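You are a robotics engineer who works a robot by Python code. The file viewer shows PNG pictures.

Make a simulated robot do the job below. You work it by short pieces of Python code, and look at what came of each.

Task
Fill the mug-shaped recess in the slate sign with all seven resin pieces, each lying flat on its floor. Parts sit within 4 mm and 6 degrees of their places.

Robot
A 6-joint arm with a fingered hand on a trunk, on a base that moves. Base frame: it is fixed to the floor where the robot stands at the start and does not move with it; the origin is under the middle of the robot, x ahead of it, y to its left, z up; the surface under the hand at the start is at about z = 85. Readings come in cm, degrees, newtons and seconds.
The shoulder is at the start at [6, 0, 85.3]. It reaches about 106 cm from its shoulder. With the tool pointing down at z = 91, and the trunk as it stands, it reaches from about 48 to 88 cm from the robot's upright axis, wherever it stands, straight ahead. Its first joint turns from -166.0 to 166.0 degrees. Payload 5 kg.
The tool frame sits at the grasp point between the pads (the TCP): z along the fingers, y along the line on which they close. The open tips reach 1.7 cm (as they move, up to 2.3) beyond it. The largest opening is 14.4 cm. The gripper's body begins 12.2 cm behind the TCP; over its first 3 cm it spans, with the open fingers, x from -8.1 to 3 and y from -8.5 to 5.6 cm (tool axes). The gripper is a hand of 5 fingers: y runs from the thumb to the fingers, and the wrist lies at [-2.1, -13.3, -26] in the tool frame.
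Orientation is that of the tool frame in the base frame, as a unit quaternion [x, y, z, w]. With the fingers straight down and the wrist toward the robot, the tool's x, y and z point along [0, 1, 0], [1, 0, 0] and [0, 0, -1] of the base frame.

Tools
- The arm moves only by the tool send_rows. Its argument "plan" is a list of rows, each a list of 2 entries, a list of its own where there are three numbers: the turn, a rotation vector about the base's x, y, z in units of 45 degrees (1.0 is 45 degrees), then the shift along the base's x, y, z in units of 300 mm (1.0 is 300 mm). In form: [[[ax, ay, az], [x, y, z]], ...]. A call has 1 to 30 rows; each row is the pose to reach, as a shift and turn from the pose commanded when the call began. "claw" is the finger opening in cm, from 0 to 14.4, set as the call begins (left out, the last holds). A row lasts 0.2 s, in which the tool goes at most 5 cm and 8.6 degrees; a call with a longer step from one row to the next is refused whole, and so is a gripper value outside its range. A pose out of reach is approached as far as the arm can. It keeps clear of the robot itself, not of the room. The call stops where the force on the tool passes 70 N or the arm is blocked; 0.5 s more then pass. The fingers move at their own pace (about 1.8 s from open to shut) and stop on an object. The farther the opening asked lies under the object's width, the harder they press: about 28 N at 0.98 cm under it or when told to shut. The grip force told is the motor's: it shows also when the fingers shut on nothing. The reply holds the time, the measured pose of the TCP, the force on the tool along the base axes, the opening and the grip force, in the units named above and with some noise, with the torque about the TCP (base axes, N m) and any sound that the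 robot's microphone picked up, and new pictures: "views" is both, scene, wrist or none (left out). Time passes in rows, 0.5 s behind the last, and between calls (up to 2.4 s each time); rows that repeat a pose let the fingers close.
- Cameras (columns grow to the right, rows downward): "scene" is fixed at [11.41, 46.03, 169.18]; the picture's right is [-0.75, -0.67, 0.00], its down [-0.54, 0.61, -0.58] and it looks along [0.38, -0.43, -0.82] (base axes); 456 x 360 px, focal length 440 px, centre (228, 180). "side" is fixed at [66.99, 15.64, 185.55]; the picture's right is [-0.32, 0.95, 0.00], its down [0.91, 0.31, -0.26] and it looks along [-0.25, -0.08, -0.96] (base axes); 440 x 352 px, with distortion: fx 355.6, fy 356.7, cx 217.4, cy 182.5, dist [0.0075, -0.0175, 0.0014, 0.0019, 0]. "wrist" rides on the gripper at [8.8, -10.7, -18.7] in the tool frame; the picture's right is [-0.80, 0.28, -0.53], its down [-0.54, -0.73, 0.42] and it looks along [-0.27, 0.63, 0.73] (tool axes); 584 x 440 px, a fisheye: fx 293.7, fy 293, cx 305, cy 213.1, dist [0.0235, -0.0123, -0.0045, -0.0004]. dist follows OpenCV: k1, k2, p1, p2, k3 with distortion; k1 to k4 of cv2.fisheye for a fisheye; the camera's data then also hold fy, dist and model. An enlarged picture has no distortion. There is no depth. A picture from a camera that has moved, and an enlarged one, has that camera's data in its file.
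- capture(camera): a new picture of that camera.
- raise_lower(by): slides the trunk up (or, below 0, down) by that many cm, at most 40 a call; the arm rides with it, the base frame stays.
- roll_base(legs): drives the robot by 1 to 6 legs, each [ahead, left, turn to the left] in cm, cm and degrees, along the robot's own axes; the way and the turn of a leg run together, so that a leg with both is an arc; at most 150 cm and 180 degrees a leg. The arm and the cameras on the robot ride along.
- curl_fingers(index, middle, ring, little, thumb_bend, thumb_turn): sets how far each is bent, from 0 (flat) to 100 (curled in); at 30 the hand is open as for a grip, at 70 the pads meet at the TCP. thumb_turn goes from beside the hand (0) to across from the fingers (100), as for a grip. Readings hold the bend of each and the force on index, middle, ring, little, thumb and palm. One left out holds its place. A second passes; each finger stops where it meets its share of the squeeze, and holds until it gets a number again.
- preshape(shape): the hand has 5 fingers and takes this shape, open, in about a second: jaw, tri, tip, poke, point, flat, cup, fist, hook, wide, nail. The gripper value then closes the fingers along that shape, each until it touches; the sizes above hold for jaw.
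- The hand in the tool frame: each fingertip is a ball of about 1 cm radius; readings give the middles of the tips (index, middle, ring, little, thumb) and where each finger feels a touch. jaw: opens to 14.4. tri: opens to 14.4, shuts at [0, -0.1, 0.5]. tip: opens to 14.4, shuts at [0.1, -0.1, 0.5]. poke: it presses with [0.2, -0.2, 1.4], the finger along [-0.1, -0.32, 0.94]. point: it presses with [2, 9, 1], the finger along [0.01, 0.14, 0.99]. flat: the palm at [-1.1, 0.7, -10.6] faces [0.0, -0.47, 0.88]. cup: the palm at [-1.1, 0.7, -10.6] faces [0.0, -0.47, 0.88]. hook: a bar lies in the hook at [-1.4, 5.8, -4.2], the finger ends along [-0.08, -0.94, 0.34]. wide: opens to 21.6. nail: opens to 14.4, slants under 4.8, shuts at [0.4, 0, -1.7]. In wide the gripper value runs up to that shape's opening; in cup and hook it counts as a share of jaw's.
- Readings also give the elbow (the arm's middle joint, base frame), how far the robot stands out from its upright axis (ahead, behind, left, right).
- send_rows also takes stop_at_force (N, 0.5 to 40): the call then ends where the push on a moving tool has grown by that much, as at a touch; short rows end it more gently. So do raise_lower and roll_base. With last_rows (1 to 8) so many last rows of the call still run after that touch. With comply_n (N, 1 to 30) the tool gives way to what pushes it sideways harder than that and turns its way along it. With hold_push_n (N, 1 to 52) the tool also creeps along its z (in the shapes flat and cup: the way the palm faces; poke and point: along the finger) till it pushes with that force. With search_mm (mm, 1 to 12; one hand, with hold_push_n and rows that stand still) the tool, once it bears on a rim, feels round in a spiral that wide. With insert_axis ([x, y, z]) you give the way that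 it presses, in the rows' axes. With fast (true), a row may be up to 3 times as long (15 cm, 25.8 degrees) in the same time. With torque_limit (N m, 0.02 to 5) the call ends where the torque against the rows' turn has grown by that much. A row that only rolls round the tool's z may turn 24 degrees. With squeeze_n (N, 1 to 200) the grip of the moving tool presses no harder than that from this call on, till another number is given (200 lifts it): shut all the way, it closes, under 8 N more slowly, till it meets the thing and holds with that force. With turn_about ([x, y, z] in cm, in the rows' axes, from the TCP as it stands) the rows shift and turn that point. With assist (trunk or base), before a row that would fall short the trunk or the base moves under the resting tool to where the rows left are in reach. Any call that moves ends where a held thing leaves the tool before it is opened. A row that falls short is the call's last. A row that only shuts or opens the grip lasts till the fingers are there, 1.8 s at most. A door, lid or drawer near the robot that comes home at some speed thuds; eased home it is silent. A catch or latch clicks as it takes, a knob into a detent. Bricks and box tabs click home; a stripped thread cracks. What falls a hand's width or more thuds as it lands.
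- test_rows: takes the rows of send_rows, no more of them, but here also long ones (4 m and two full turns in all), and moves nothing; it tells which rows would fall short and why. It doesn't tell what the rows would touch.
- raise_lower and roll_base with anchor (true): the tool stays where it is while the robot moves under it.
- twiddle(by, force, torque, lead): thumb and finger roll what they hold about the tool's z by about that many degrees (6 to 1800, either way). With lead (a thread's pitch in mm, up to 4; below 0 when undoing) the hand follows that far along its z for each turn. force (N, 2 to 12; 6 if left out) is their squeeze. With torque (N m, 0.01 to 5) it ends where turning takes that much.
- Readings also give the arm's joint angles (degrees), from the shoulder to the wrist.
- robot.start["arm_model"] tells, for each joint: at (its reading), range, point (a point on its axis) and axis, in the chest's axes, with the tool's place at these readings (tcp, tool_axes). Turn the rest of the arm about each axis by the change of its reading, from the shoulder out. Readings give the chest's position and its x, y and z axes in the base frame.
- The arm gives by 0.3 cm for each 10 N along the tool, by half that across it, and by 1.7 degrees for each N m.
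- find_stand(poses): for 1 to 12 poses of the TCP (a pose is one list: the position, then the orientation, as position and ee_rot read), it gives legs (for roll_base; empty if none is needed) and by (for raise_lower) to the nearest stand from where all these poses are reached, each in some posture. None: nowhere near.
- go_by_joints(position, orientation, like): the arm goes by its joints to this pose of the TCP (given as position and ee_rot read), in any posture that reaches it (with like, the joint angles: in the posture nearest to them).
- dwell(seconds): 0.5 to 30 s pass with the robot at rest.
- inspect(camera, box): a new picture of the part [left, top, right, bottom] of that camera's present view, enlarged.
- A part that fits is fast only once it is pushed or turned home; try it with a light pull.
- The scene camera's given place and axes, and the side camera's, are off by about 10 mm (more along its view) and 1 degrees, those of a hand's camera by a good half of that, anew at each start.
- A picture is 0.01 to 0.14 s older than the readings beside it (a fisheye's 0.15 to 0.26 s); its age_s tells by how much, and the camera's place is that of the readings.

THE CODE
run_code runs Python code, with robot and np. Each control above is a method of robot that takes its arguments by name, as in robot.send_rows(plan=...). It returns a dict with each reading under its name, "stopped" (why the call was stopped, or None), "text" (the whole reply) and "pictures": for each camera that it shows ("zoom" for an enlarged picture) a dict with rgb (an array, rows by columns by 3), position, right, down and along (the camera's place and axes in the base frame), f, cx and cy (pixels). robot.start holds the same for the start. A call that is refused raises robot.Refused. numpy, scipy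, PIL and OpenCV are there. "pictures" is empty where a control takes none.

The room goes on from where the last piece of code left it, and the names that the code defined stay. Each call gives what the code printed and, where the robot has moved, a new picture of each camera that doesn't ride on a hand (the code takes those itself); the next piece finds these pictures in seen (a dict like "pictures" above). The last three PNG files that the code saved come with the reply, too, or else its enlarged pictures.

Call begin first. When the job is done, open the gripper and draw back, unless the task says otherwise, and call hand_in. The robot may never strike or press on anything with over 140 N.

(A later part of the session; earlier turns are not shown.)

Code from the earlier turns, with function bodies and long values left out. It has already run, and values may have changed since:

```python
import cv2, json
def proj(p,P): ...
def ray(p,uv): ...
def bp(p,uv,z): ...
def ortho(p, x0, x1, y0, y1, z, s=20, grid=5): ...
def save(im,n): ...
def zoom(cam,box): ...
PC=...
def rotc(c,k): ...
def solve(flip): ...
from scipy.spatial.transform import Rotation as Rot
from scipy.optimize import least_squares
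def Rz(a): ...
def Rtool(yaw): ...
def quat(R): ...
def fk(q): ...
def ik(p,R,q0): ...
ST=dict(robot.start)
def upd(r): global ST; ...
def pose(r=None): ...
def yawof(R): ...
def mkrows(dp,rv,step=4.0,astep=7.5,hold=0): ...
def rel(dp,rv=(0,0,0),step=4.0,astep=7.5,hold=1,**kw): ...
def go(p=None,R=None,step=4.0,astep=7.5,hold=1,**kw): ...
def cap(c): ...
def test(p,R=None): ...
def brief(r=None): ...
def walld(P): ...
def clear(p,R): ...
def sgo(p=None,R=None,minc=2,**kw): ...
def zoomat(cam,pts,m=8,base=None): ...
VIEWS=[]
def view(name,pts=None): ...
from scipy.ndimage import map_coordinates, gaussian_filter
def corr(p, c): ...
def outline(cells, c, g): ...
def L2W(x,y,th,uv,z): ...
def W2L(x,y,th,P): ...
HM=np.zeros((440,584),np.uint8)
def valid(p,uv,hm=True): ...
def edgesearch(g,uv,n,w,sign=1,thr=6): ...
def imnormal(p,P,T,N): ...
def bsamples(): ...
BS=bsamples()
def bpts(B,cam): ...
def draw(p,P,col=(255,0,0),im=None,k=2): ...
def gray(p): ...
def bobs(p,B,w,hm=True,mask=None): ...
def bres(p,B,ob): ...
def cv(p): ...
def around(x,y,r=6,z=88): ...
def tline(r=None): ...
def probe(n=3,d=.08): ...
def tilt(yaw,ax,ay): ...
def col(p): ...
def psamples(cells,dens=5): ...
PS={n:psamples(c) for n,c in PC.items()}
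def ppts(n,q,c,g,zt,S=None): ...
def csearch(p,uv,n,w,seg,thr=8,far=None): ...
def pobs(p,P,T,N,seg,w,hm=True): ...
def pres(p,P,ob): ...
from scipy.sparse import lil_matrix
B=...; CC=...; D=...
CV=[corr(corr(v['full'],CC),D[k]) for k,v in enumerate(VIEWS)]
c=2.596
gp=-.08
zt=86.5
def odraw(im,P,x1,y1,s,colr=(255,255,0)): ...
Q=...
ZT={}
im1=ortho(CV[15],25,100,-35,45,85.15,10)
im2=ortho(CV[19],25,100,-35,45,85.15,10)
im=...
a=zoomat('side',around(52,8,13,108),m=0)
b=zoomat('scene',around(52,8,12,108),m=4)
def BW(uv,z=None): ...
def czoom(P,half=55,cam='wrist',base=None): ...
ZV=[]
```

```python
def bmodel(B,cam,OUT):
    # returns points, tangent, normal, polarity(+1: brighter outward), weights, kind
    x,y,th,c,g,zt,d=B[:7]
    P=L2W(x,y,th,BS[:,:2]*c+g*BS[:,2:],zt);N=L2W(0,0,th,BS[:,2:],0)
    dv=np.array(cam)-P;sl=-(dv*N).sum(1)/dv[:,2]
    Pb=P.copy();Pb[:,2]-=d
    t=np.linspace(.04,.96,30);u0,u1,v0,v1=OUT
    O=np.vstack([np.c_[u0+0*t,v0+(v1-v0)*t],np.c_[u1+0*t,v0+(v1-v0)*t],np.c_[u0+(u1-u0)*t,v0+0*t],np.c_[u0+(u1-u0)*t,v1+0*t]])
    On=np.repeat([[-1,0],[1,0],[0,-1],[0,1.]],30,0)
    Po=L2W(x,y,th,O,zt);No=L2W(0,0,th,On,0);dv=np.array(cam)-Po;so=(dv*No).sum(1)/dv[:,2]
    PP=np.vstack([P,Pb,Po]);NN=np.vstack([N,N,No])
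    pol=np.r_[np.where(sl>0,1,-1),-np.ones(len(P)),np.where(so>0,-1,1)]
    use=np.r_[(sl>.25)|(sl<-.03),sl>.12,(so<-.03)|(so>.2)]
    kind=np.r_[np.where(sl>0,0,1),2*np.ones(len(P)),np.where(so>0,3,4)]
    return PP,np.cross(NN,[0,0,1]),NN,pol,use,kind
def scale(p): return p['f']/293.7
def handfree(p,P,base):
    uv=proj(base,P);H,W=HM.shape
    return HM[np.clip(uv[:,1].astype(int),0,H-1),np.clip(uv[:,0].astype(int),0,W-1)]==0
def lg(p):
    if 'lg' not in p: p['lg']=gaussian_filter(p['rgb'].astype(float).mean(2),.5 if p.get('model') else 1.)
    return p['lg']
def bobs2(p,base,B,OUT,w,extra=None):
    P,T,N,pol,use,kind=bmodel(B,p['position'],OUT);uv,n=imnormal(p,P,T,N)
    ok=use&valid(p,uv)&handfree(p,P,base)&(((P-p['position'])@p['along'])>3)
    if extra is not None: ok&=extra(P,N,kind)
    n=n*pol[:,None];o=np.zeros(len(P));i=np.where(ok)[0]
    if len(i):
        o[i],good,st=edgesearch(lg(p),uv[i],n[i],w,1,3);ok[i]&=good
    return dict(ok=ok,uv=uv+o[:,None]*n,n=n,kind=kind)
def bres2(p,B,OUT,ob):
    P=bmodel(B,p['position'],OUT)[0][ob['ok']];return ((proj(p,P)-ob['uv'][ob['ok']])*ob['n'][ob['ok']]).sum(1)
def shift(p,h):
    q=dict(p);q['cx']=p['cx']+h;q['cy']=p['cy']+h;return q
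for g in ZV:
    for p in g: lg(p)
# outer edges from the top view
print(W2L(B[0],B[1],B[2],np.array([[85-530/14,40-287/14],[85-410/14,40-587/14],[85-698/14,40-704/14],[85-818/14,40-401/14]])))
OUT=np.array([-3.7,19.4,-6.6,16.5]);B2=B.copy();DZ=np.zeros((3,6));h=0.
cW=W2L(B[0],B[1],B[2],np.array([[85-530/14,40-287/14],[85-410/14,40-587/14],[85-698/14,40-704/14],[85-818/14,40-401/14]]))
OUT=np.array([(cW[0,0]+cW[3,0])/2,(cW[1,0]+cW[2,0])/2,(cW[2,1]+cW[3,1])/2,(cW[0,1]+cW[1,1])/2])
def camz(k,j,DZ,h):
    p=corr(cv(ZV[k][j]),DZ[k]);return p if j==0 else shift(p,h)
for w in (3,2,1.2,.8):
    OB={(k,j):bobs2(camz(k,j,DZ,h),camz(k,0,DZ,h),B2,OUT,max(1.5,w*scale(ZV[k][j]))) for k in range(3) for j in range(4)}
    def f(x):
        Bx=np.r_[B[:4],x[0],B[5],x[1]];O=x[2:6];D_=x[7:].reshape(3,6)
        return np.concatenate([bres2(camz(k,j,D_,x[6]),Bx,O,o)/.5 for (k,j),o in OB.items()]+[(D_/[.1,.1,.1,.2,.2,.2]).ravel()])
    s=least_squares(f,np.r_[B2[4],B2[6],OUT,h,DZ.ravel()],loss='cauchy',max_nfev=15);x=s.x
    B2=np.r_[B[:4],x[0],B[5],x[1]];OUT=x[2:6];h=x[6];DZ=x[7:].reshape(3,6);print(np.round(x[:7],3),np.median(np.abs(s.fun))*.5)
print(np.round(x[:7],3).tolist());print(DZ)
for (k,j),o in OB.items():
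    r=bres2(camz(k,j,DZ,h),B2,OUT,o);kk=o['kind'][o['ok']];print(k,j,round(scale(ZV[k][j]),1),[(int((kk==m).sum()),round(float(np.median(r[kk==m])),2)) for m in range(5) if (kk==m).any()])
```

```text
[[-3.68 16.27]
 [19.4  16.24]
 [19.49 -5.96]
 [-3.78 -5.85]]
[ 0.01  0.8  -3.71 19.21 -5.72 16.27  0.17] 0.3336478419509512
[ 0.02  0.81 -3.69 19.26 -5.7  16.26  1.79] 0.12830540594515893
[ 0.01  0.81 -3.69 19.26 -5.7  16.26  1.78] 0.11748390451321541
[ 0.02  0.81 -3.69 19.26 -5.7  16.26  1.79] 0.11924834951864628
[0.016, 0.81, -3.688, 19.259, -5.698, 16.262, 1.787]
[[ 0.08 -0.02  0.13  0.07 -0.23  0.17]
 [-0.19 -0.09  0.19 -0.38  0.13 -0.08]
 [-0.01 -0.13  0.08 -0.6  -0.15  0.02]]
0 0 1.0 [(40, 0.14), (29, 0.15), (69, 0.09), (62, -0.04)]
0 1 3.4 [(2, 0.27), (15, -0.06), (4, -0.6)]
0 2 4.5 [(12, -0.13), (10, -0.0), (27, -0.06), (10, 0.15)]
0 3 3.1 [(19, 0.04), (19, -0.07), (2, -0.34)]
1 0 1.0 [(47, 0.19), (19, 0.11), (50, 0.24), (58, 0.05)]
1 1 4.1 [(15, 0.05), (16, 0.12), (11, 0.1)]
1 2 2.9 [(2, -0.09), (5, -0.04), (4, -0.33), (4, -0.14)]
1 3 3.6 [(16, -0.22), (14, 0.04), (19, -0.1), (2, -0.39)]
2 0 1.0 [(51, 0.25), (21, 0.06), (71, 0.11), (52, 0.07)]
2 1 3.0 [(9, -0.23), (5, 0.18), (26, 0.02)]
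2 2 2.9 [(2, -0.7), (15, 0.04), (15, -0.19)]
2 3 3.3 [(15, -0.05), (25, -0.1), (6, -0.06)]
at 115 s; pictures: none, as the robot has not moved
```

```python
_proj=proj;_ray=ray
def proj(p,P): return _proj(p,P)-.5
def ray(p,uv): return _ray(p,np.array(uv,float)+.5)
B=B2.copy()
GR=[[v['full']] for v in VIEWS]+ZV
for g in GR:
    for p in g: lg(p)
DD=np.vstack([D,DZ]);CC=CC+[0,0,0,.1,-.1,0]
def camg(k,j,CC,DD): return corr(corr(GR[k][j],CC),DD[k])
for w in (2.5,1.5,1.2):
    OB={(k,j):bobs2(camg(k,j,CC,DD),camg(k,0,CC,DD),B,OUT,max(1.5,w*scale(GR[k][j]))) for k in range(len(GR)) for j in range(len(GR[k]))}
    def f(x):
        D_=x[17:].reshape(-1,6)
        return np.concatenate([bres2(camg(k,j,x[7:13],D_),x[:7],x[13:17],o)/.4 for (k,j),o in OB.items()]+[(D_/[.07,.07,.07,.15,.15,.15]).ravel()])
    x0=np.r_[B,CC,OUT,DD.ravel()];sp=lil_matrix((len(f(x0)),len(x0)));i=0
    for (k,j),o in OB.items():
        m=o['ok'].sum();sp[i:i+m,:17]=1;sp[i:i+m,17+6*k:23+6*k]=1;i+=m
    for m in range(DD.size): sp[i+m,17+m]=1
    from scipy.optimize._numdiff import approx_derivative, group_columns
    grp=group_columns(sp);x=x0
    for it in range(4):
        r=f(x);J=approx_derivative(f,x,method='2-point',abs_step=1e-5,sparsity=(sp,grp)).toarray();wt=1/(1+r**2);wt[i:]=1
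        x=x-np.linalg.solve(J.T@(J*wt[:,None]),J.T@(wt*r))
    B=x[:7];CC=x[7:13];OUT=x[13:17];DD=x[17:].reshape(-1,6);print(np.round(B,3).tolist(),CC,OUT,np.median(np.abs(f(x)))*.4)
print(DD.std(0))
CV=[camg(k,0,CC,DD) for k in range(len(VIEWS))];c=B[3]
for n in Q:
    x=np.r_[Q[n],86.6,-.08]
    for w in (2,1.5):
        P,T,N=ppts(n,x,c,x[4],x[3]);ob=[pobs(p,P,T,N,PS[n][:,4],w) for p in CV]
        def f(x):
            P=ppts(n,x,c,x[4],x[3])[0]
            return np.concatenate([pres(p,P,o) for p,o in zip(CV,ob)]+[[(x[3]-86.6)/.1,(x[4]+.08)/.01]])
        s=least_squares(f,x,loss='cauchy',f_scale=.5);x=s.x
    print(n,np.round(x,3).tolist(),len(s.fun),np.median(np.abs(s.fun)));Q[n]=x[:3].tolist();ZT[n]=x[3]
```

```text
[33.405, 10.058, 21.801, 2.603, 0.017, 87.469, 0.806] [-0.31  0.34  0.51  0.41  0.61  0.63] [-3.71 19.33 -5.71 16.32] 0.11156396522434911
[33.412, 10.057, 21.802, 2.603, 0.018, 87.462, 0.806] [-0.31  0.33  0.52  0.41  0.61  0.63] [-3.71 19.32 -5.71 16.32] 0.11216803481660989
[33.407, 10.059, 21.8, 2.603, 0.017, 87.464, 0.806] [-0.31  0.34  0.52  0.41  0.61  0.64] [-3.71 19.33 -5.71 16.32] 0.1114792777962652
[0.05 0.05 0.07 0.17 0.14 0.17]
T [60.071, 16.75, 31.829, 86.719, -0.079] 807 0.1509702837330491
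V [70.731, 28.836, -45.479, 86.709, -0.078] 711 0.15820255122309948
S [61.197, 4.208, 17.11, 86.757, -0.082] 568 0.09583953164262332
N [43.396, 28.55, 50.864, 86.76, -0.094] 793 0.16629422286040085
O [30.856, 22.639, 12.213, 86.842, -0.113] 416 0.16787195988670658
Y [57.759, -15.742, 31.59, 86.817, -0.074] 474 0.12536607044247705
X [46.458, -17.95, -29.318, 86.862, -0.064] 393 0.1047111789389181
at 115 s; pictures: none, as the robot has not moved
```

```python
GP=-.08;TH=1.4;ZP=86.78
PS={n:psamples(cl,9) for n,cl in PC.items()}
def Rp(q):  # piece frame (u,v,up) in the base frame
    return Rot.from_rotvec(np.radians([q[4],q[5],0])).as_matrix()@Rz(q[2]-90)
def ppts6(n,q,dz=0.,g=None):
    S=PS[n];R=Rp(q);L=np.c_[S[:,:2]*c+(GP if g is None else g)*S[:,2:4],np.full(len(S),dz)]
    N=np.c_[S[:,2:4],np.zeros(len(S))]@R.T
    return L@R.T+[q[0],q[1],q[3]],np.cross(N,R[:,2]),N
def Tp(q):
    T=np.eye(4);T[:3,:3]=Rp(q);T[:3,3]=[q[0],q[1],q[3]];return T
def qof(T):
    z=T[:3,2];ax=np.cross([0,0,1],z);a=np.arcsin(min(1,np.linalg.norm(ax)));rv=ax/max(1e-9,np.linalg.norm(ax))*a
    M=Rot.from_rotvec(-rv).as_matrix()@T[:3,:3]
    return np.array([T[0,3],T[1,3],np.degrees(np.arctan2(M[1,0],M[0,0]))+90,T[2,3],*np.degrees(rv[:2])])
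def Tt(r=None):
    p,R=pose(r);T=np.eye(4);T[:3,:3]=R;T[:3,3]=p;return T
def chroma(v): return v/(v.sum(-1,keepdims=True)+1e-6)
def samp(p,uv): return np.stack([map_coordinates(ch,[uv[:,1],uv[:,0]],order=1,mode='nearest') for ch in col(p)],-1)
HUE={}
for n in Q:
    vs=[]
    for p in CV[:11]:
        uv=proj(p,L2W(*Q[n],np.array(PC[n])*c,ZP));ok=valid(p,uv);vs+=list(chroma(samp(p,uv[ok])))
    HUE[n]=np.median(vs,0)
print(HUE)
def ispiece(n,v,tol=.09): return (np.linalg.norm(chroma(v)-HUE[n],axis=-1)<tol)&(v.sum(-1)>45)
def pobs6(p,n,q,w):
    P,T,N=ppts6(n,q);uv,nn=imnormal(p,P,T,N);ok=valid(p,uv,False)
    t=np.arange(-w-3,w+3.01,.25);X=uv[:,None,:]+t[None,:,None]*nn[:,None,:]
    v=samp(p,X.reshape(-1,2)).reshape(len(uv),-1,3)
    vin=np.median(v[:,:8],1);vout=np.median(v[:,-8:],1);dd=vout-vin;dn=dd/(np.linalg.norm(dd,axis=1,keepdims=True)+1e-6)
    g=(v*dn[:,None,:]).sum(-1);d=g[:,8:]-g[:,:-8];tt=t[4:-4];m=np.abs(tt)<=w+.01;d=d[:,m];tt=tt[m]
    k=d.argmax(1);i=np.arange(len(k));kk=np.clip(k,1,len(tt)-2)
    a,b,c_=d[i,kk-1],d[i,kk],d[i,kk+1];o=tt[kk]+.25*np.clip(.5*(a-c_)/np.minimum(a-2*b+c_,-1e-6),-1,1)
    dv=np.array(p['position'])-P;sl=(dv*N).sum(1)/dv[:,2]
    ok&=(k==kk)&(b>4)&ispiece(n,vin,.11)
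    return dict(ok=ok,uv=uv+o[:,None]*nn,n=nn,front=sl>0,sl=sl,wt=np.where(sl>0,.5,1.))
RHO=.08
def pres6(p,n,q,ob):
    # the rounded top edge: a silhouette lies a little inside the sharp corner
    P,T,N=ppts6(n,q);a=np.arctan(np.abs(ob['sl']));up=Rp(q)[:,2]
    Pb=P-RHO*(N+up)+RHO*(np.cos(a)[:,None]*N+np.sin(a)[:,None]*up);Pf=P-FR*(N+up)
    P=np.where(ob['front'][:,None],Pf,Pb)
    return (((proj(p,P)-ob['uv'])*ob['n']).sum(1)*ob['wt'])[ob['ok']]
FR=.025
def fitp(ps,n,q0,sig=(9,9,90,.02,.1,.1),ws=(.5,.3,.15,.1),show=None,qp=None):
    q=np.array(q0,float);qp=q.copy() if qp is None else np.array(qp,float);sig=np.array(sig,float)
    for w in ws:
        ppc=[np.linalg.norm(np.diff(proj(p,[[q[0],q[1],q[3]],np.array([q[0],q[1],q[3]])+.1*p['right']]),axis=0))*10 for p in ps]
        ob=[pobs6(p,n,q,max(2,round(w*k_*4)/4)) for p,k_ in zip(ps,ppc)]
        fs=max(.012,w/6)
        def f(x): return np.concatenate([pres6(p,n,x,o)/k_/fs for p,o,k_ in zip(ps,ob,ppc)])
        for it in range(12):
            r=f(q);J=np.stack([(f(q+1e-4*e)-r)/1e-4 for e in np.eye(6)],1);wt=.3/(1+r**2)
            H=J.T@(J*wt[:,None])+np.diag(1/sig**2);q=q-np.linalg.solve(H,J.T@(wt*r)+(q-qp)/sig**2)
    info=dict(n=len(r),med=np.median(np.abs(r))*fs,sd=np.sqrt(np.diag(np.linalg.inv(H))),ob=ob,r=r*fs)
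    if show:
        ims=[]
        for p,o in zip(ps,ob):
            P=ppts6(n,q)[0];im=draw(p,P[~o['ok']],(255,255,255),k=1.5);im=draw(p,P[o['ok']],(255,255,0),im,1.5);im=draw(p,ppts6(n,q,-TH)[0][o['front']],(0,255,255),im,1.5);ims.append(im)
        Hh=max(i.shape[0] for i in ims);save(np.hstack([np.pad(i,((0,Hh-i.shape[0]),(0,0),(0,0))) for i in ims]),show)
    return q,info
def zoompiece(n,q,base,m=10,half=None):
    uv=proj(cv(base),np.vstack([ppts6(n,q)[0],ppts6(n,q,-TH)[0]]));lo=uv.min(0)-m;hi=uv.max(0)+m
    return zoom('wrist',[int(max(0,lo[0])),int(max(0,lo[1])),int(min(584,hi[0])),int(min(440,hi[1]))])
def q6(n): return np.r_[Q[n],ZP,0,0]
def goexact(p,R,n=3,tol=.04,**kw):
    for i in range(n):
        sgo(p,R,hold=2,**kw)
        if np.linalg.norm(pose()[0]-p)<tol: break
n='T';G=L2W(*Q[n],[[2.6,0]],0)[0]
sgo([G[0],G[1],94],Q[n][2]+90,claw=9.2,hold=2);sgo([G[0],G[1],89.5],Q[n][2]+90,hold=3);brief();print(ST['joint angles'],ST['fingertips'])
w=cap('wrist');z=zoompiece(n,q6(n),w)
for sig in ((9,9,90,.02,.1,.1),(9,9,90,9,20,20)):
    q,inf=fitp([cv(z)],n,q6(n),sig,show='a.png');print(q,inf['n'],inf['med'],inf['sd'])
save(w['rgb'],'b.png')
```

```text
{'T': array([0.39, 0.2 , 0.41]), 'V': array([0.21, 0.28, 0.51]), 'S': array([0.51, 0.38, 0.11]), 'N': array([0.63, 0.19, 0.19]), 'O': array([0.29, 0.45, 0.26]), 'Y': array([0.17, 0.42, 0.41]), 'X': array([0.49, 0.21, 0.29])}
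t 117.1 p [61.65 14.53 89.47] yaw 121.9 z [0.003, -0.003, -1.0] F [0.4, 0.0, -0.3] open 8.87 gf 0.0 ff [0.0, 0.0, 0.0, 0.1, 0.0, 0.0] stop None ['mean force: [0.31, 0.0, -0.42]', "joints allow a turn about the tool's z of: [100.0, 0.0]"]
[-3.5, 48.9, 0.0, 46.2, -13.1, 128.0, -162.1] [[1.22, 5.59, 0.54], [-1.18, 5.57, 0.47], [-3.54, -0.99, -7.79], [-5.16, -1.06, -8.73], [-0.07, -5.75, 0.39]]
[61.01 17.    5.9  86.78  0.   -0.  ] 7 0.005934740708678527 [0.03 0.13 2.68 0.02 0.1  0.1 ]
[60.19 16.39 29.46 86.52 -0.01  0.08] 1 1.0613986624004495e-05 [ 8.76  6.42 80.05  7.83 20.   19.95]
at 117 s; pictures: scene, side, a.png, b.png
```

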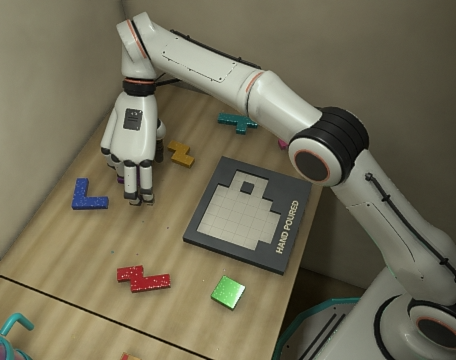

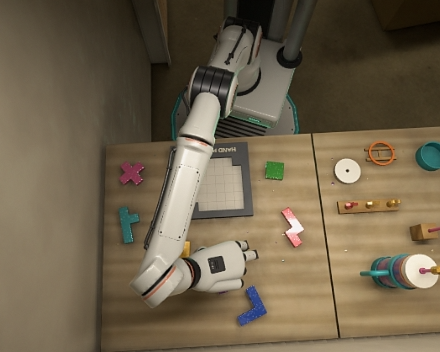

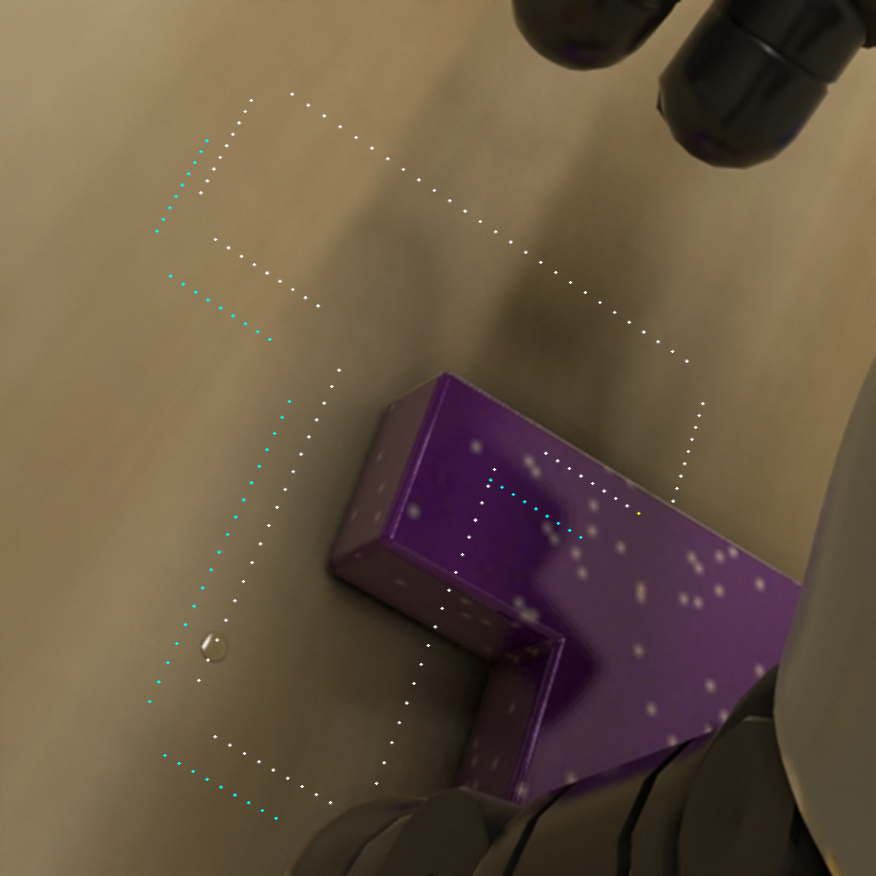

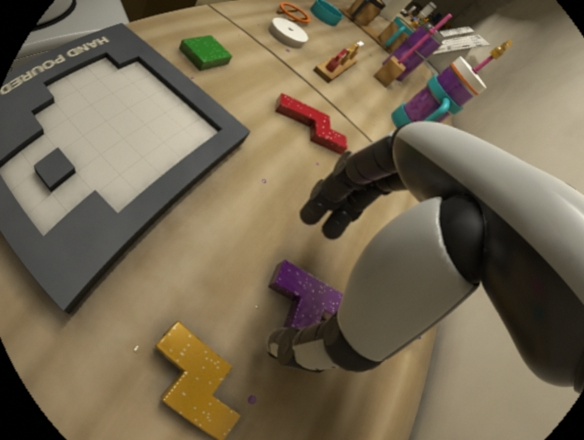

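```python
w2=cap('wrist');p=cv(w2);im=draw(p,bpts(B,p['position'])[0])
for m in Q: im=draw(p,ppts6(m,q6(m))[0],(255,255,0),im)
save(im,'a.png');print(Q,c,{k:v for k,v in z.items() if k not in('rgb','c')},{k:v for k,v in w.items() if k not in('rgb','c')},w2['position'])
```

```text
{'T': [60.07081131195168, 16.749885953005393, 31.82911837302093], 'V': [70.73138168626686, 28.83629811756051, -45.47903374928977], 'S': [61.19742014697557, 4.207708703022017, 17.10989720240116], 'N': [43.396218608256355, 28.5498504976653, 50.864156647414006], 'O': [30.85592414578564, 22.639481256825334, 12.212536745191697], 'Y': [57.758545124236754, -15.742104850475041, 31.589933959391985], 'X': [46.45838364786481, -17.94976007858548, -29.318101102464848]} 2.603194381096544 {'position': array([ 59.89,   0.76, 108.48]), 'right': array([0.52, 0.66, 0.53]), 'down': array([ 0.84, -0.33, -0.42]), 'along': array([-0.1 ,  0.67, -0.73]), 'f': 1312.4, 'cx': 364.8, 'cy': -9.0, 'age_s': 0.245} {'position': array([ 59.89,   0.76, 108.48]), 'right': array([0.52, 0.66, 0.53]), 'down': array([ 0.84, -0.33, -0.42]), 'along': array([-0.1 ,  0.67, -0.73]), 'f': 293.7, 'cx': 305.0, 'cy': 213.1, 'fy': 293.0, 'dist': array([ 0.02, -0.01, -0.  , -0.  ]), 'model': 'fisheye', 'age_s': 0.249} [ 59.89   0.76 108.48]
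at 117 s; pictures: a.png
```

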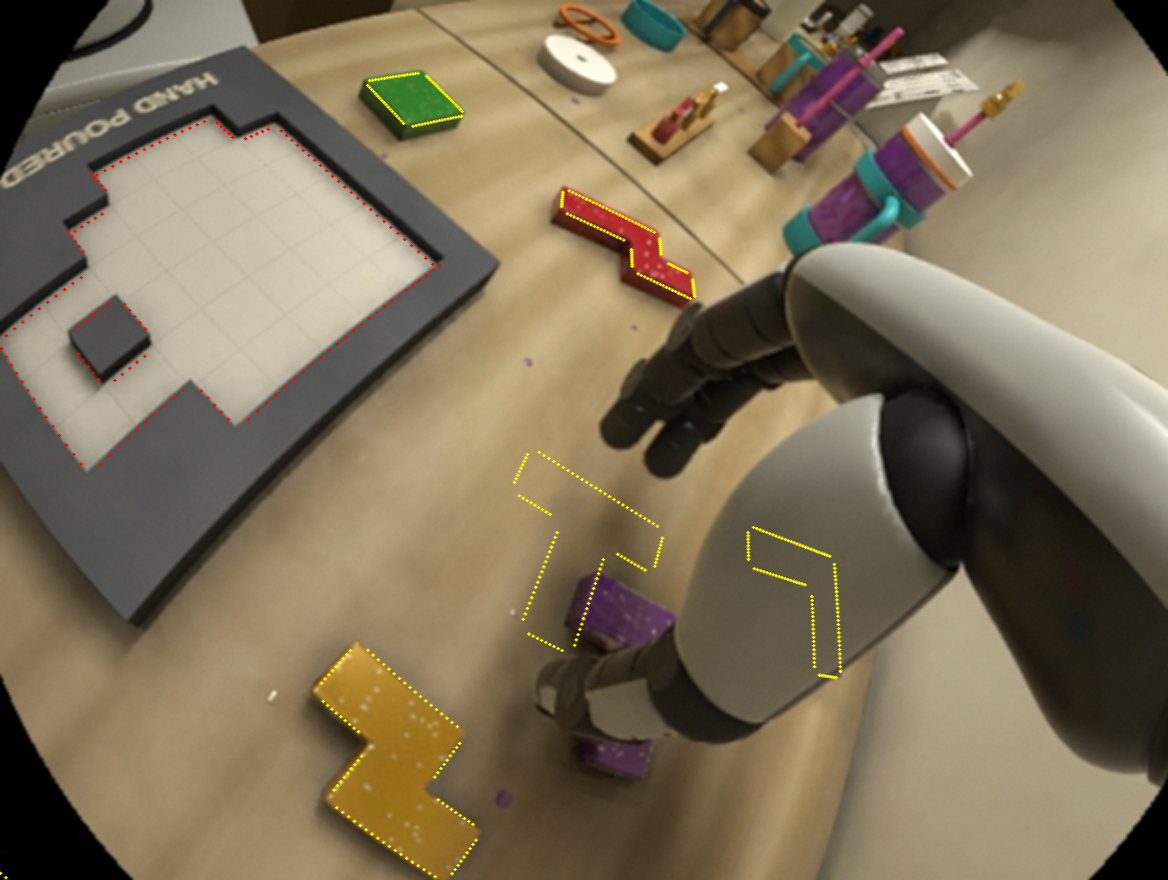

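```python
rel([0,0,7],step=2);brief()
sgo([60,4,98],30,step=3,hold=3);brief()
w=cap('wrist');p=cv(w)
im=ortho(p,25,85,-25,40,ZP,14)
for m in Q: odraw(im,ppts6(m,q6(m))[0],85,40,14)
save(im,'a.png');save(w['rgb'],'b.png')
```

```text
t 118.8 p [61.67 14.53 96.59] yaw 121.9 z [0.003, -0.003, -1.0] F [-0.2, 0.3, 0.4] open 8.87 gf 0.1 ff [0.0, 0.0, 0.2, 0.0, 0.0, 0.1] stop None ["joints allow a turn about the tool's z of: [230.0, 0.0]"]
t 122.0 p [60.02  3.74 98.03] yaw 29.7 z [-0.001, 0.003, -1.0] F [-0.4, 0.0, -0.3] open 8.88 gf 0.0 ff [0.1, 0.0, 0.0, 0.0, 0.0, 0.0] stop None ['mean force: [-0.03, -0.29, -0.54]', "joints allow a turn about the tool's z of: [150.0, -80.0]"]
at 122 s; pictures: scene, side, a.png, b.png
```

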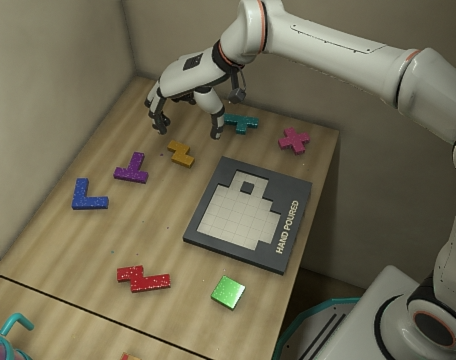

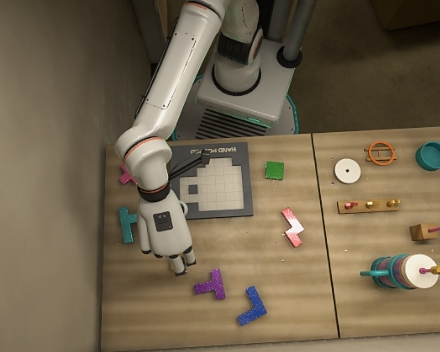

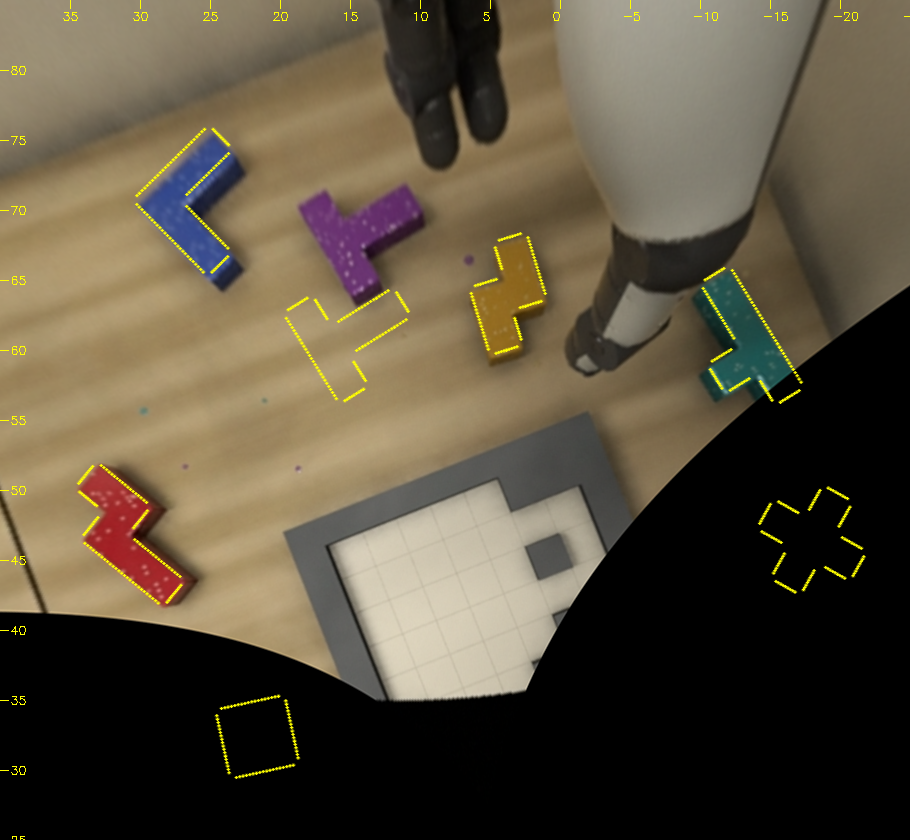

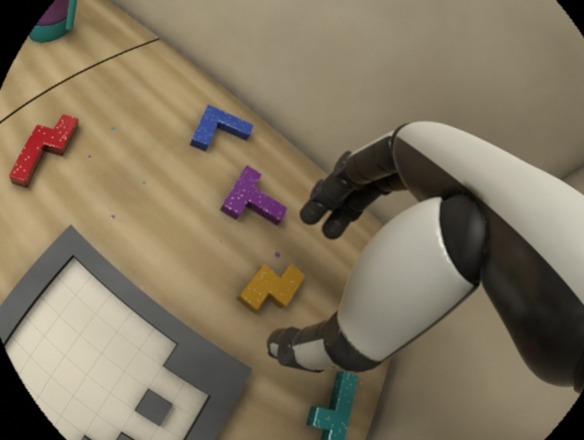

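```python
n='T';Q[n]=[67.7,15.9,32]
z=zoompiece(n,q6(n),w,15);q,inf=fitp([cv(z)],n,q6(n),ws=(.7,.4,.2,.1));print(q,inf['n'],inf['med']);Q[n]=q[:3].tolist()
G=L2W(*Q[n],[[3.65,0]],0)[0]
sgo([G[0],G[1],93],Q[n][2],claw=4,hold=2,step=3);sgo([G[0],G[1],89.5],Q[n][2],hold=3,step=1.5);brief();print(ST['joint angles'],ST['fingertips'])
w=cap('wrist');z=zoompiece(n,q6(n),w)
for sig in ((9,9,90,9,20,20),(9,9,90,.02,.1,.1)):
    q,inf=fitp([cv(z)],n,q6(n),sig,show='a.png');print(q,inf['n'],inf['med'],inf['sd'])
```

```text
[67.65 15.82 31.15 86.77 -0.01  0.02] 93 0.007725895322850882
t 125.2 p [69.47 12.66 89.44] yaw 31.3 z [0.0, 0.0, -1.0] F [0.2, 0.1, 0.5] open 4.01 gf 0.0 ff [0.0, 0.1, 0.0, 0.0, 0.0, 0.0] stop None ['mean force: [0.23, 0.12, -0.31]', "joints allow a turn about the tool's z of: [120.0, -60.0]"]
[-3.6, 26.2, 0.0, 82.8, 13.7, 46.6, -55.2] [[1.16, 2.99, 0.61], [-1.16, 2.99, 0.57], [-3.54, -0.99, -7.79], [-5.09, -1.05, -8.79], [-0.05, -3.18, 0.39]]
[67.83 16.01 31.12 87.1   0.07  0.1 ] 99 0.005278009522661403 [0.04 0.01 0.18 0.08 0.29 0.56]
[68.05 16.   30.98 86.79 -0.01 -0.03] 96 0.027433469118279662 [0.02 0.01 0.16 0.02 0.1  0.1 ]
at 125 s; pictures: scene, side, a.png
```

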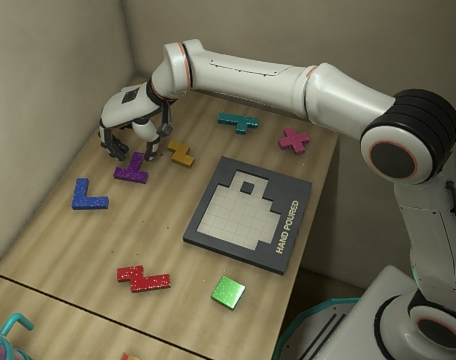

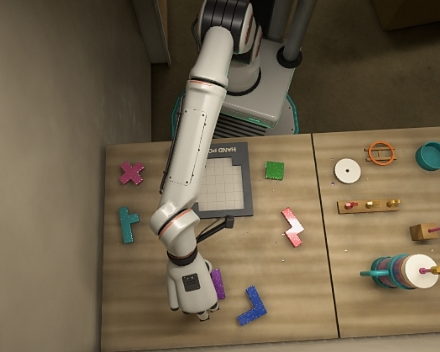

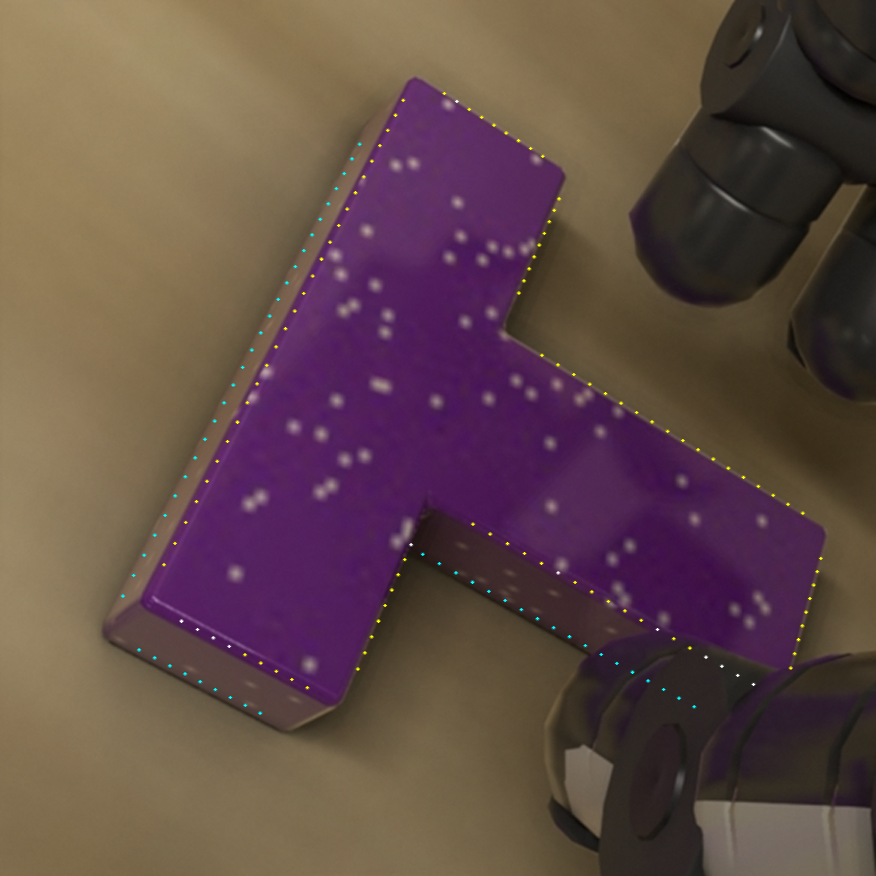

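```python
for g_ in (-.04,-.06,-.08,-.1,-.12):
    GP=g_;q,inf=fitp([cv(z)],n,q6(n),(9,9,90,9,.2,.2));print(g_,q,inf['n'],round(inf['med'],4),round(np.mean(np.log1p((inf['r']/.015)**2)),3))
GP=-.08
q,inf=fitp([cv(z)],n,q6(n),(9,9,90,9,.2,.2))
G=L2W(*q[:3],[[3.65,0]],0)[0]
sgo([G[0],G[1],87.9],q[2],hold=1,step=.8);brief()
r=rel([0,0,-1.5],step=.1,hold=0,stop_at_force=2);print(ST['position'],ST['finger forces'],tline(),ST['stopped'])
w=cap('wrist');z=zoompiece(n,q,w)
q,inf=fitp([cv(z)],n,q,(9,9,90,9,20,20),show='a.png');print(q,inf['n'],inf['med'],inf['sd'])
print('in tool',np.linalg.inv(Tt())@Tp(q))
```

```text
-0.04 [67.96 16.01 30.93 86.88 -0.01  0.04] 98 0.0033 0.323
-0.06 [67.9  16.01 31.   86.97  0.02  0.03] 101 0.0044 0.415
-0.08 [67.82 16.01 31.1  87.09  0.02 -0.  ] 99 0.005 0.497
-0.1 [67.76 16.02 31.22 87.19  0.03 -0.01] 101 0.0081 0.755
-0.12 [67.7  16.02 31.32 87.29  0.01 -0.01] 102 0.0083 0.965
t 126.1 p [69.9  12.8  87.87] yaw 30.8 z [-0.001, -0.002, -1.0] F [0.0, -0.5, -0.2] open 4.01 gf 0.0 ff [0.1, 0.1, 0.0, 0.0, 0.1, 0.0] stop None ["joints allow a turn about the tool's z of: [120.0, -70.0]"]
[69.75, 12.93, 86.72] [0.2, 0.0, 0.1, 0.0, 0.6, 0.1] ['touch: [-, -, -, -, [0.5, -3.58, 1.77]]'] stopped in row 15: the force on the tool changed by as much as was asked; the commanded pose now lies on the row's line, as far along as the tool got
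[67.97 15.89 31.1  87.01  0.2  -0.16] 103 0.005635720074128173 [0.04 0.01 0.16 0.07 0.25 0.46]
in tool [[-1.    0.   -0.    3.45]
 [ 0.    1.   -0.01 -0.01]
 [ 0.   -0.01 -1.   -0.29]
 [ 0.    0.    0.    1.  ]]
at 130 s; pictures: scene, side, a.png
```

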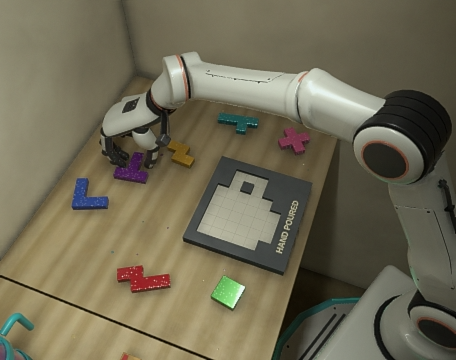

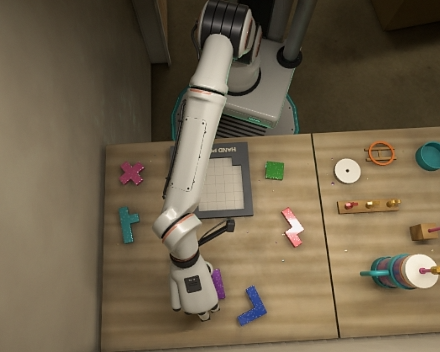

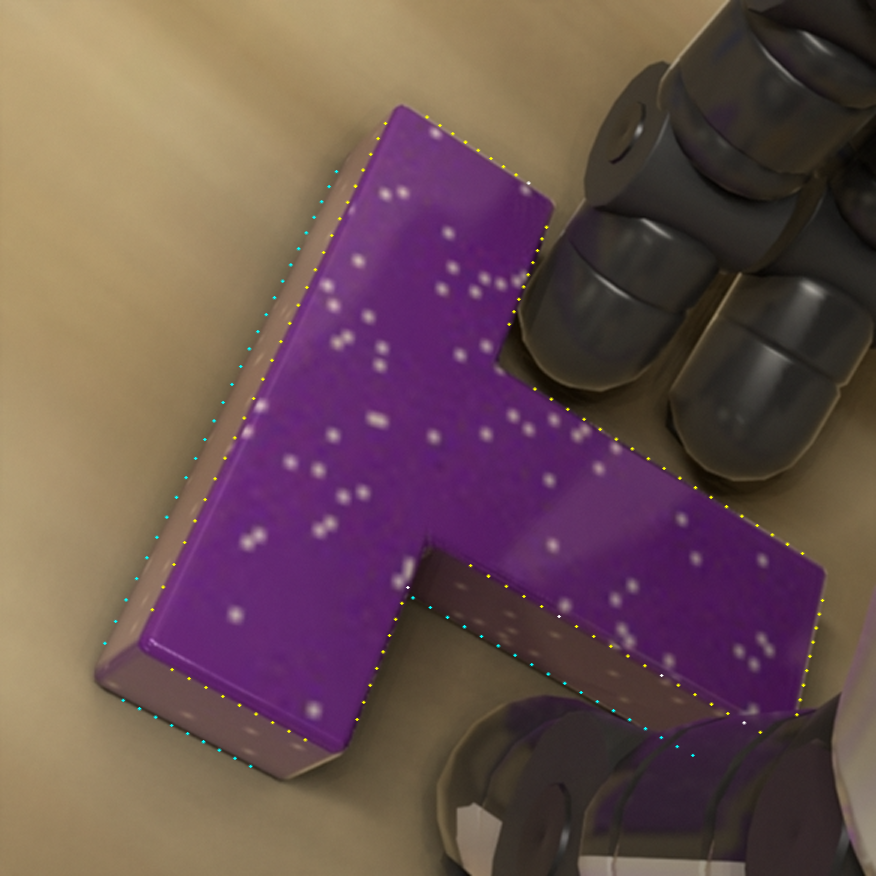

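```python
zT=z
for rho in (.04,.08,.12):
  for g_ in (0,-.02,-.04,-.06,-.08):
    GP=g_;RHO=rho;FR=.3*rho;q,inf=fitp([cv(z)],n,q,(9,9,90,9,.2,.2),ws=(.15,.1),qp=np.r_[q[:4],0,0]);o=inf['ob'][0];seg=PS[n][o['ok'],4]
    print(rho,g_,q[:4],round(np.mean(np.log1p((inf['r']/.015)**2)),3),[round(float(np.median(inf['r'][seg==s_]))*10,2) for s_ in np.unique(seg)])
p=cv(w);za=czoom(L2W(*q[:3],[[0,-3.6]],86.3),22,base=w);zb=czoom(L2W(*q[:3],[[0.5,3]],86.8),22,base=w)
save(cv2.resize(np.hstack([za['rgb'],zb['rgb']]),None,fx=1.4,fy=1.4),'a.png')
```

```text
0.04 0 [68.29 15.87 30.74 86.56] 0.742 [-0.03, 0.78, 0.3, -0.01, 0.14, 0.24, -0.04, 0.01]
0.04 -0.02 [68.23 15.88 30.81 86.65] 0.874 [-0.08, 0.61, 0.22, -0.04, 0.15, 0.72, -0.01, 0.04]
0.04 -0.04 [68.15 15.89 30.91 86.75] 0.635 [-0.05, 0.36, 0.11, -0.06, 0.15, 0.39, 0.0, 0.05]
0.04 -0.06 [68.08 15.9  30.89 86.85] 0.435 [-0.05, 0.11, 0.05, -0.03, 0.05, 0.2, 0.01, 0.05]
0.04 -0.08 [68.01 15.89 30.99 86.95] 0.356 [-0.06, -0.01, 0.02, 0.04, -0.03, -0.06, -0.0, -0.0]
0.08 0 [68.26 15.88 30.76 86.62] 0.713 [-0.05, 0.66, 0.24, 0.01, 0.13, -0.09, -0.03, 0.02]
0.08 -0.02 [68.18 15.89 30.89 86.72] 0.793 [-0.09, 0.51, 0.16, -0.05, 0.15, 0.57, -0.02, 0.05]
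0.08 -0.04 [68.11 15.89 30.95 86.82] 0.565 [-0.08, 0.24, 0.11, -0.04, 0.1, 0.3, -0.01, 0.06]
0.08 -0.06 [68.04 15.9  30.97 86.92] 0.382 [-0.06, 0.05, 0.06, 0.0, 0.0, 0.11, -0.02, 0.04]
0.08 -0.08 [67.97 15.89 31.04 87.02] 0.402 [-0.04, -0.03, -0.01, 0.09, -0.07, -0.1, -0.02, -0.03]
0.12 0 [68.21 15.88 30.81 86.69] 0.697 [-0.08, 0.56, 0.22, 0.01, 0.12, -0.23, -0.01, 0.02]
0.12 -0.02 [68.13 15.89 30.95 86.8 ] 0.675 [-0.08, 0.4, 0.13, -0.03, 0.12, 0.42, -0.01, 0.06]
0.12 -0.04 [68.06 15.9  30.95 86.89] 0.481 [-0.08, 0.12, 0.07, -0.02, 0.04, 0.24, -0.0, 0.05]
0.12 -0.06 [67.99 15.89 31.02 86.99] 0.35 [-0.05, 0.0, 0.02, 0.05, -0.05, -0.02, -0.01, 0.01]
0.12 -0.08 [67.92 15.89 31.13 87.1 ] 0.499 [-0.02, -0.07, -0.05, 0.19, -0.06, -0.16, 0.01, -0.04]
at 130 s; pictures: a.png
```

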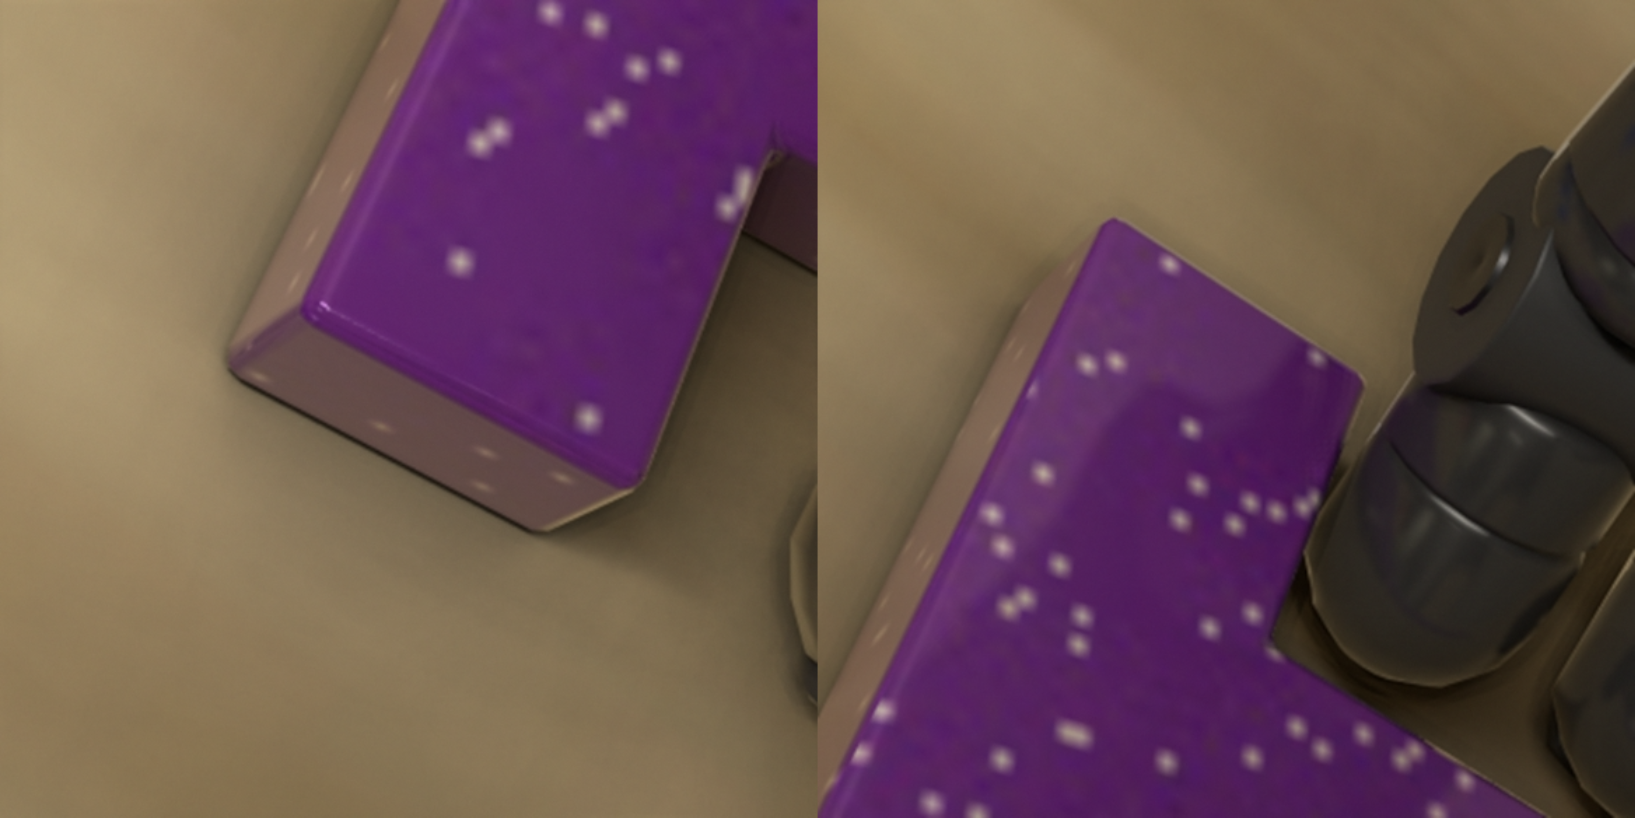

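```python
for k in (11,12,13):
    v=VIEWS[k];p0=cv(v['full']);p1=CV[k];print(v['name'],v['pose'][0],'camera shift by fit',p1['position']-p0['position'],DD[k])
    # tool pose by the corrected camera
    A0=np.stack([p0['right'],p0['down'],p0['along']],1);A1=np.stack([p1['right'],p1['down'],p1['along']],1)
    print('  tcp by camera',p1['position']+A1@A0.T@(v['pose'][0]-p0['position']))
GP=-.06;RHO=.1;FR=.03
q,inf=fitp([cv(z)],n,q,(9,9,90,9,.2,.2),ws=(.15,.1),qp=np.r_[q[:4],0,0]);print(q)
pa=cv(za);im=None
for dz,cl in ((0,(255,255,0)),(-1.2,(255,0,0)),(-1.4,(0,255,0)),(-1.6,(0,255,255))): im=draw(pa,ppts6(n,q,dz)[0],cl,im,2)
save(im,'a.png')
# the other pieces and the sign in this same picture
p=cv(w)
for m in 'NV':
    qq,inf=fitp([cv(zoompiece(m,q6(m),w))],m,q6(m),(9,9,90,9,.2,.2));print(m,qq,inf['n'],inf['sd'])
save(w['rgb'],'b.png')
```

```text
touch [53.14 23.06 86.91] camera shift by fit [-0.03 -0.04 -0.  ] [ 0.01  0.04 -0.02 -0.01 -0.04 -0.09]
  tcp by camera [53.1  23.02 86.9 ]
floor [43.01  8.95 88.1 ] camera shift by fit [0.01 0.03 0.04] [ 0.01 -0.05 -0.02  0.14  0.   -0.01]
  tcp by camera [43.06  9.02 88.15]
slate [38.87 -2.71 89.02] camera shift by fit [-0.02 -0.05 -0.08] [-0.    0.03  0.09 -0.05  0.01 -0.05]
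  tcp by camera [38.83 -2.75 88.94]
[68.02 15.9  30.98 86.95  0.05 -0.03]
N [43.46 28.55 51.44 86.75  0.    0.  ] 16 [1.44 6.34 1.84 6.22 0.2  0.2 ]
V [ 70.84  28.8  -45.6   86.85  -0.04   0.11] 102 [0.03 0.02 0.1  0.03 0.16 0.15]
at 130 s; pictures: a.png, b.png
```

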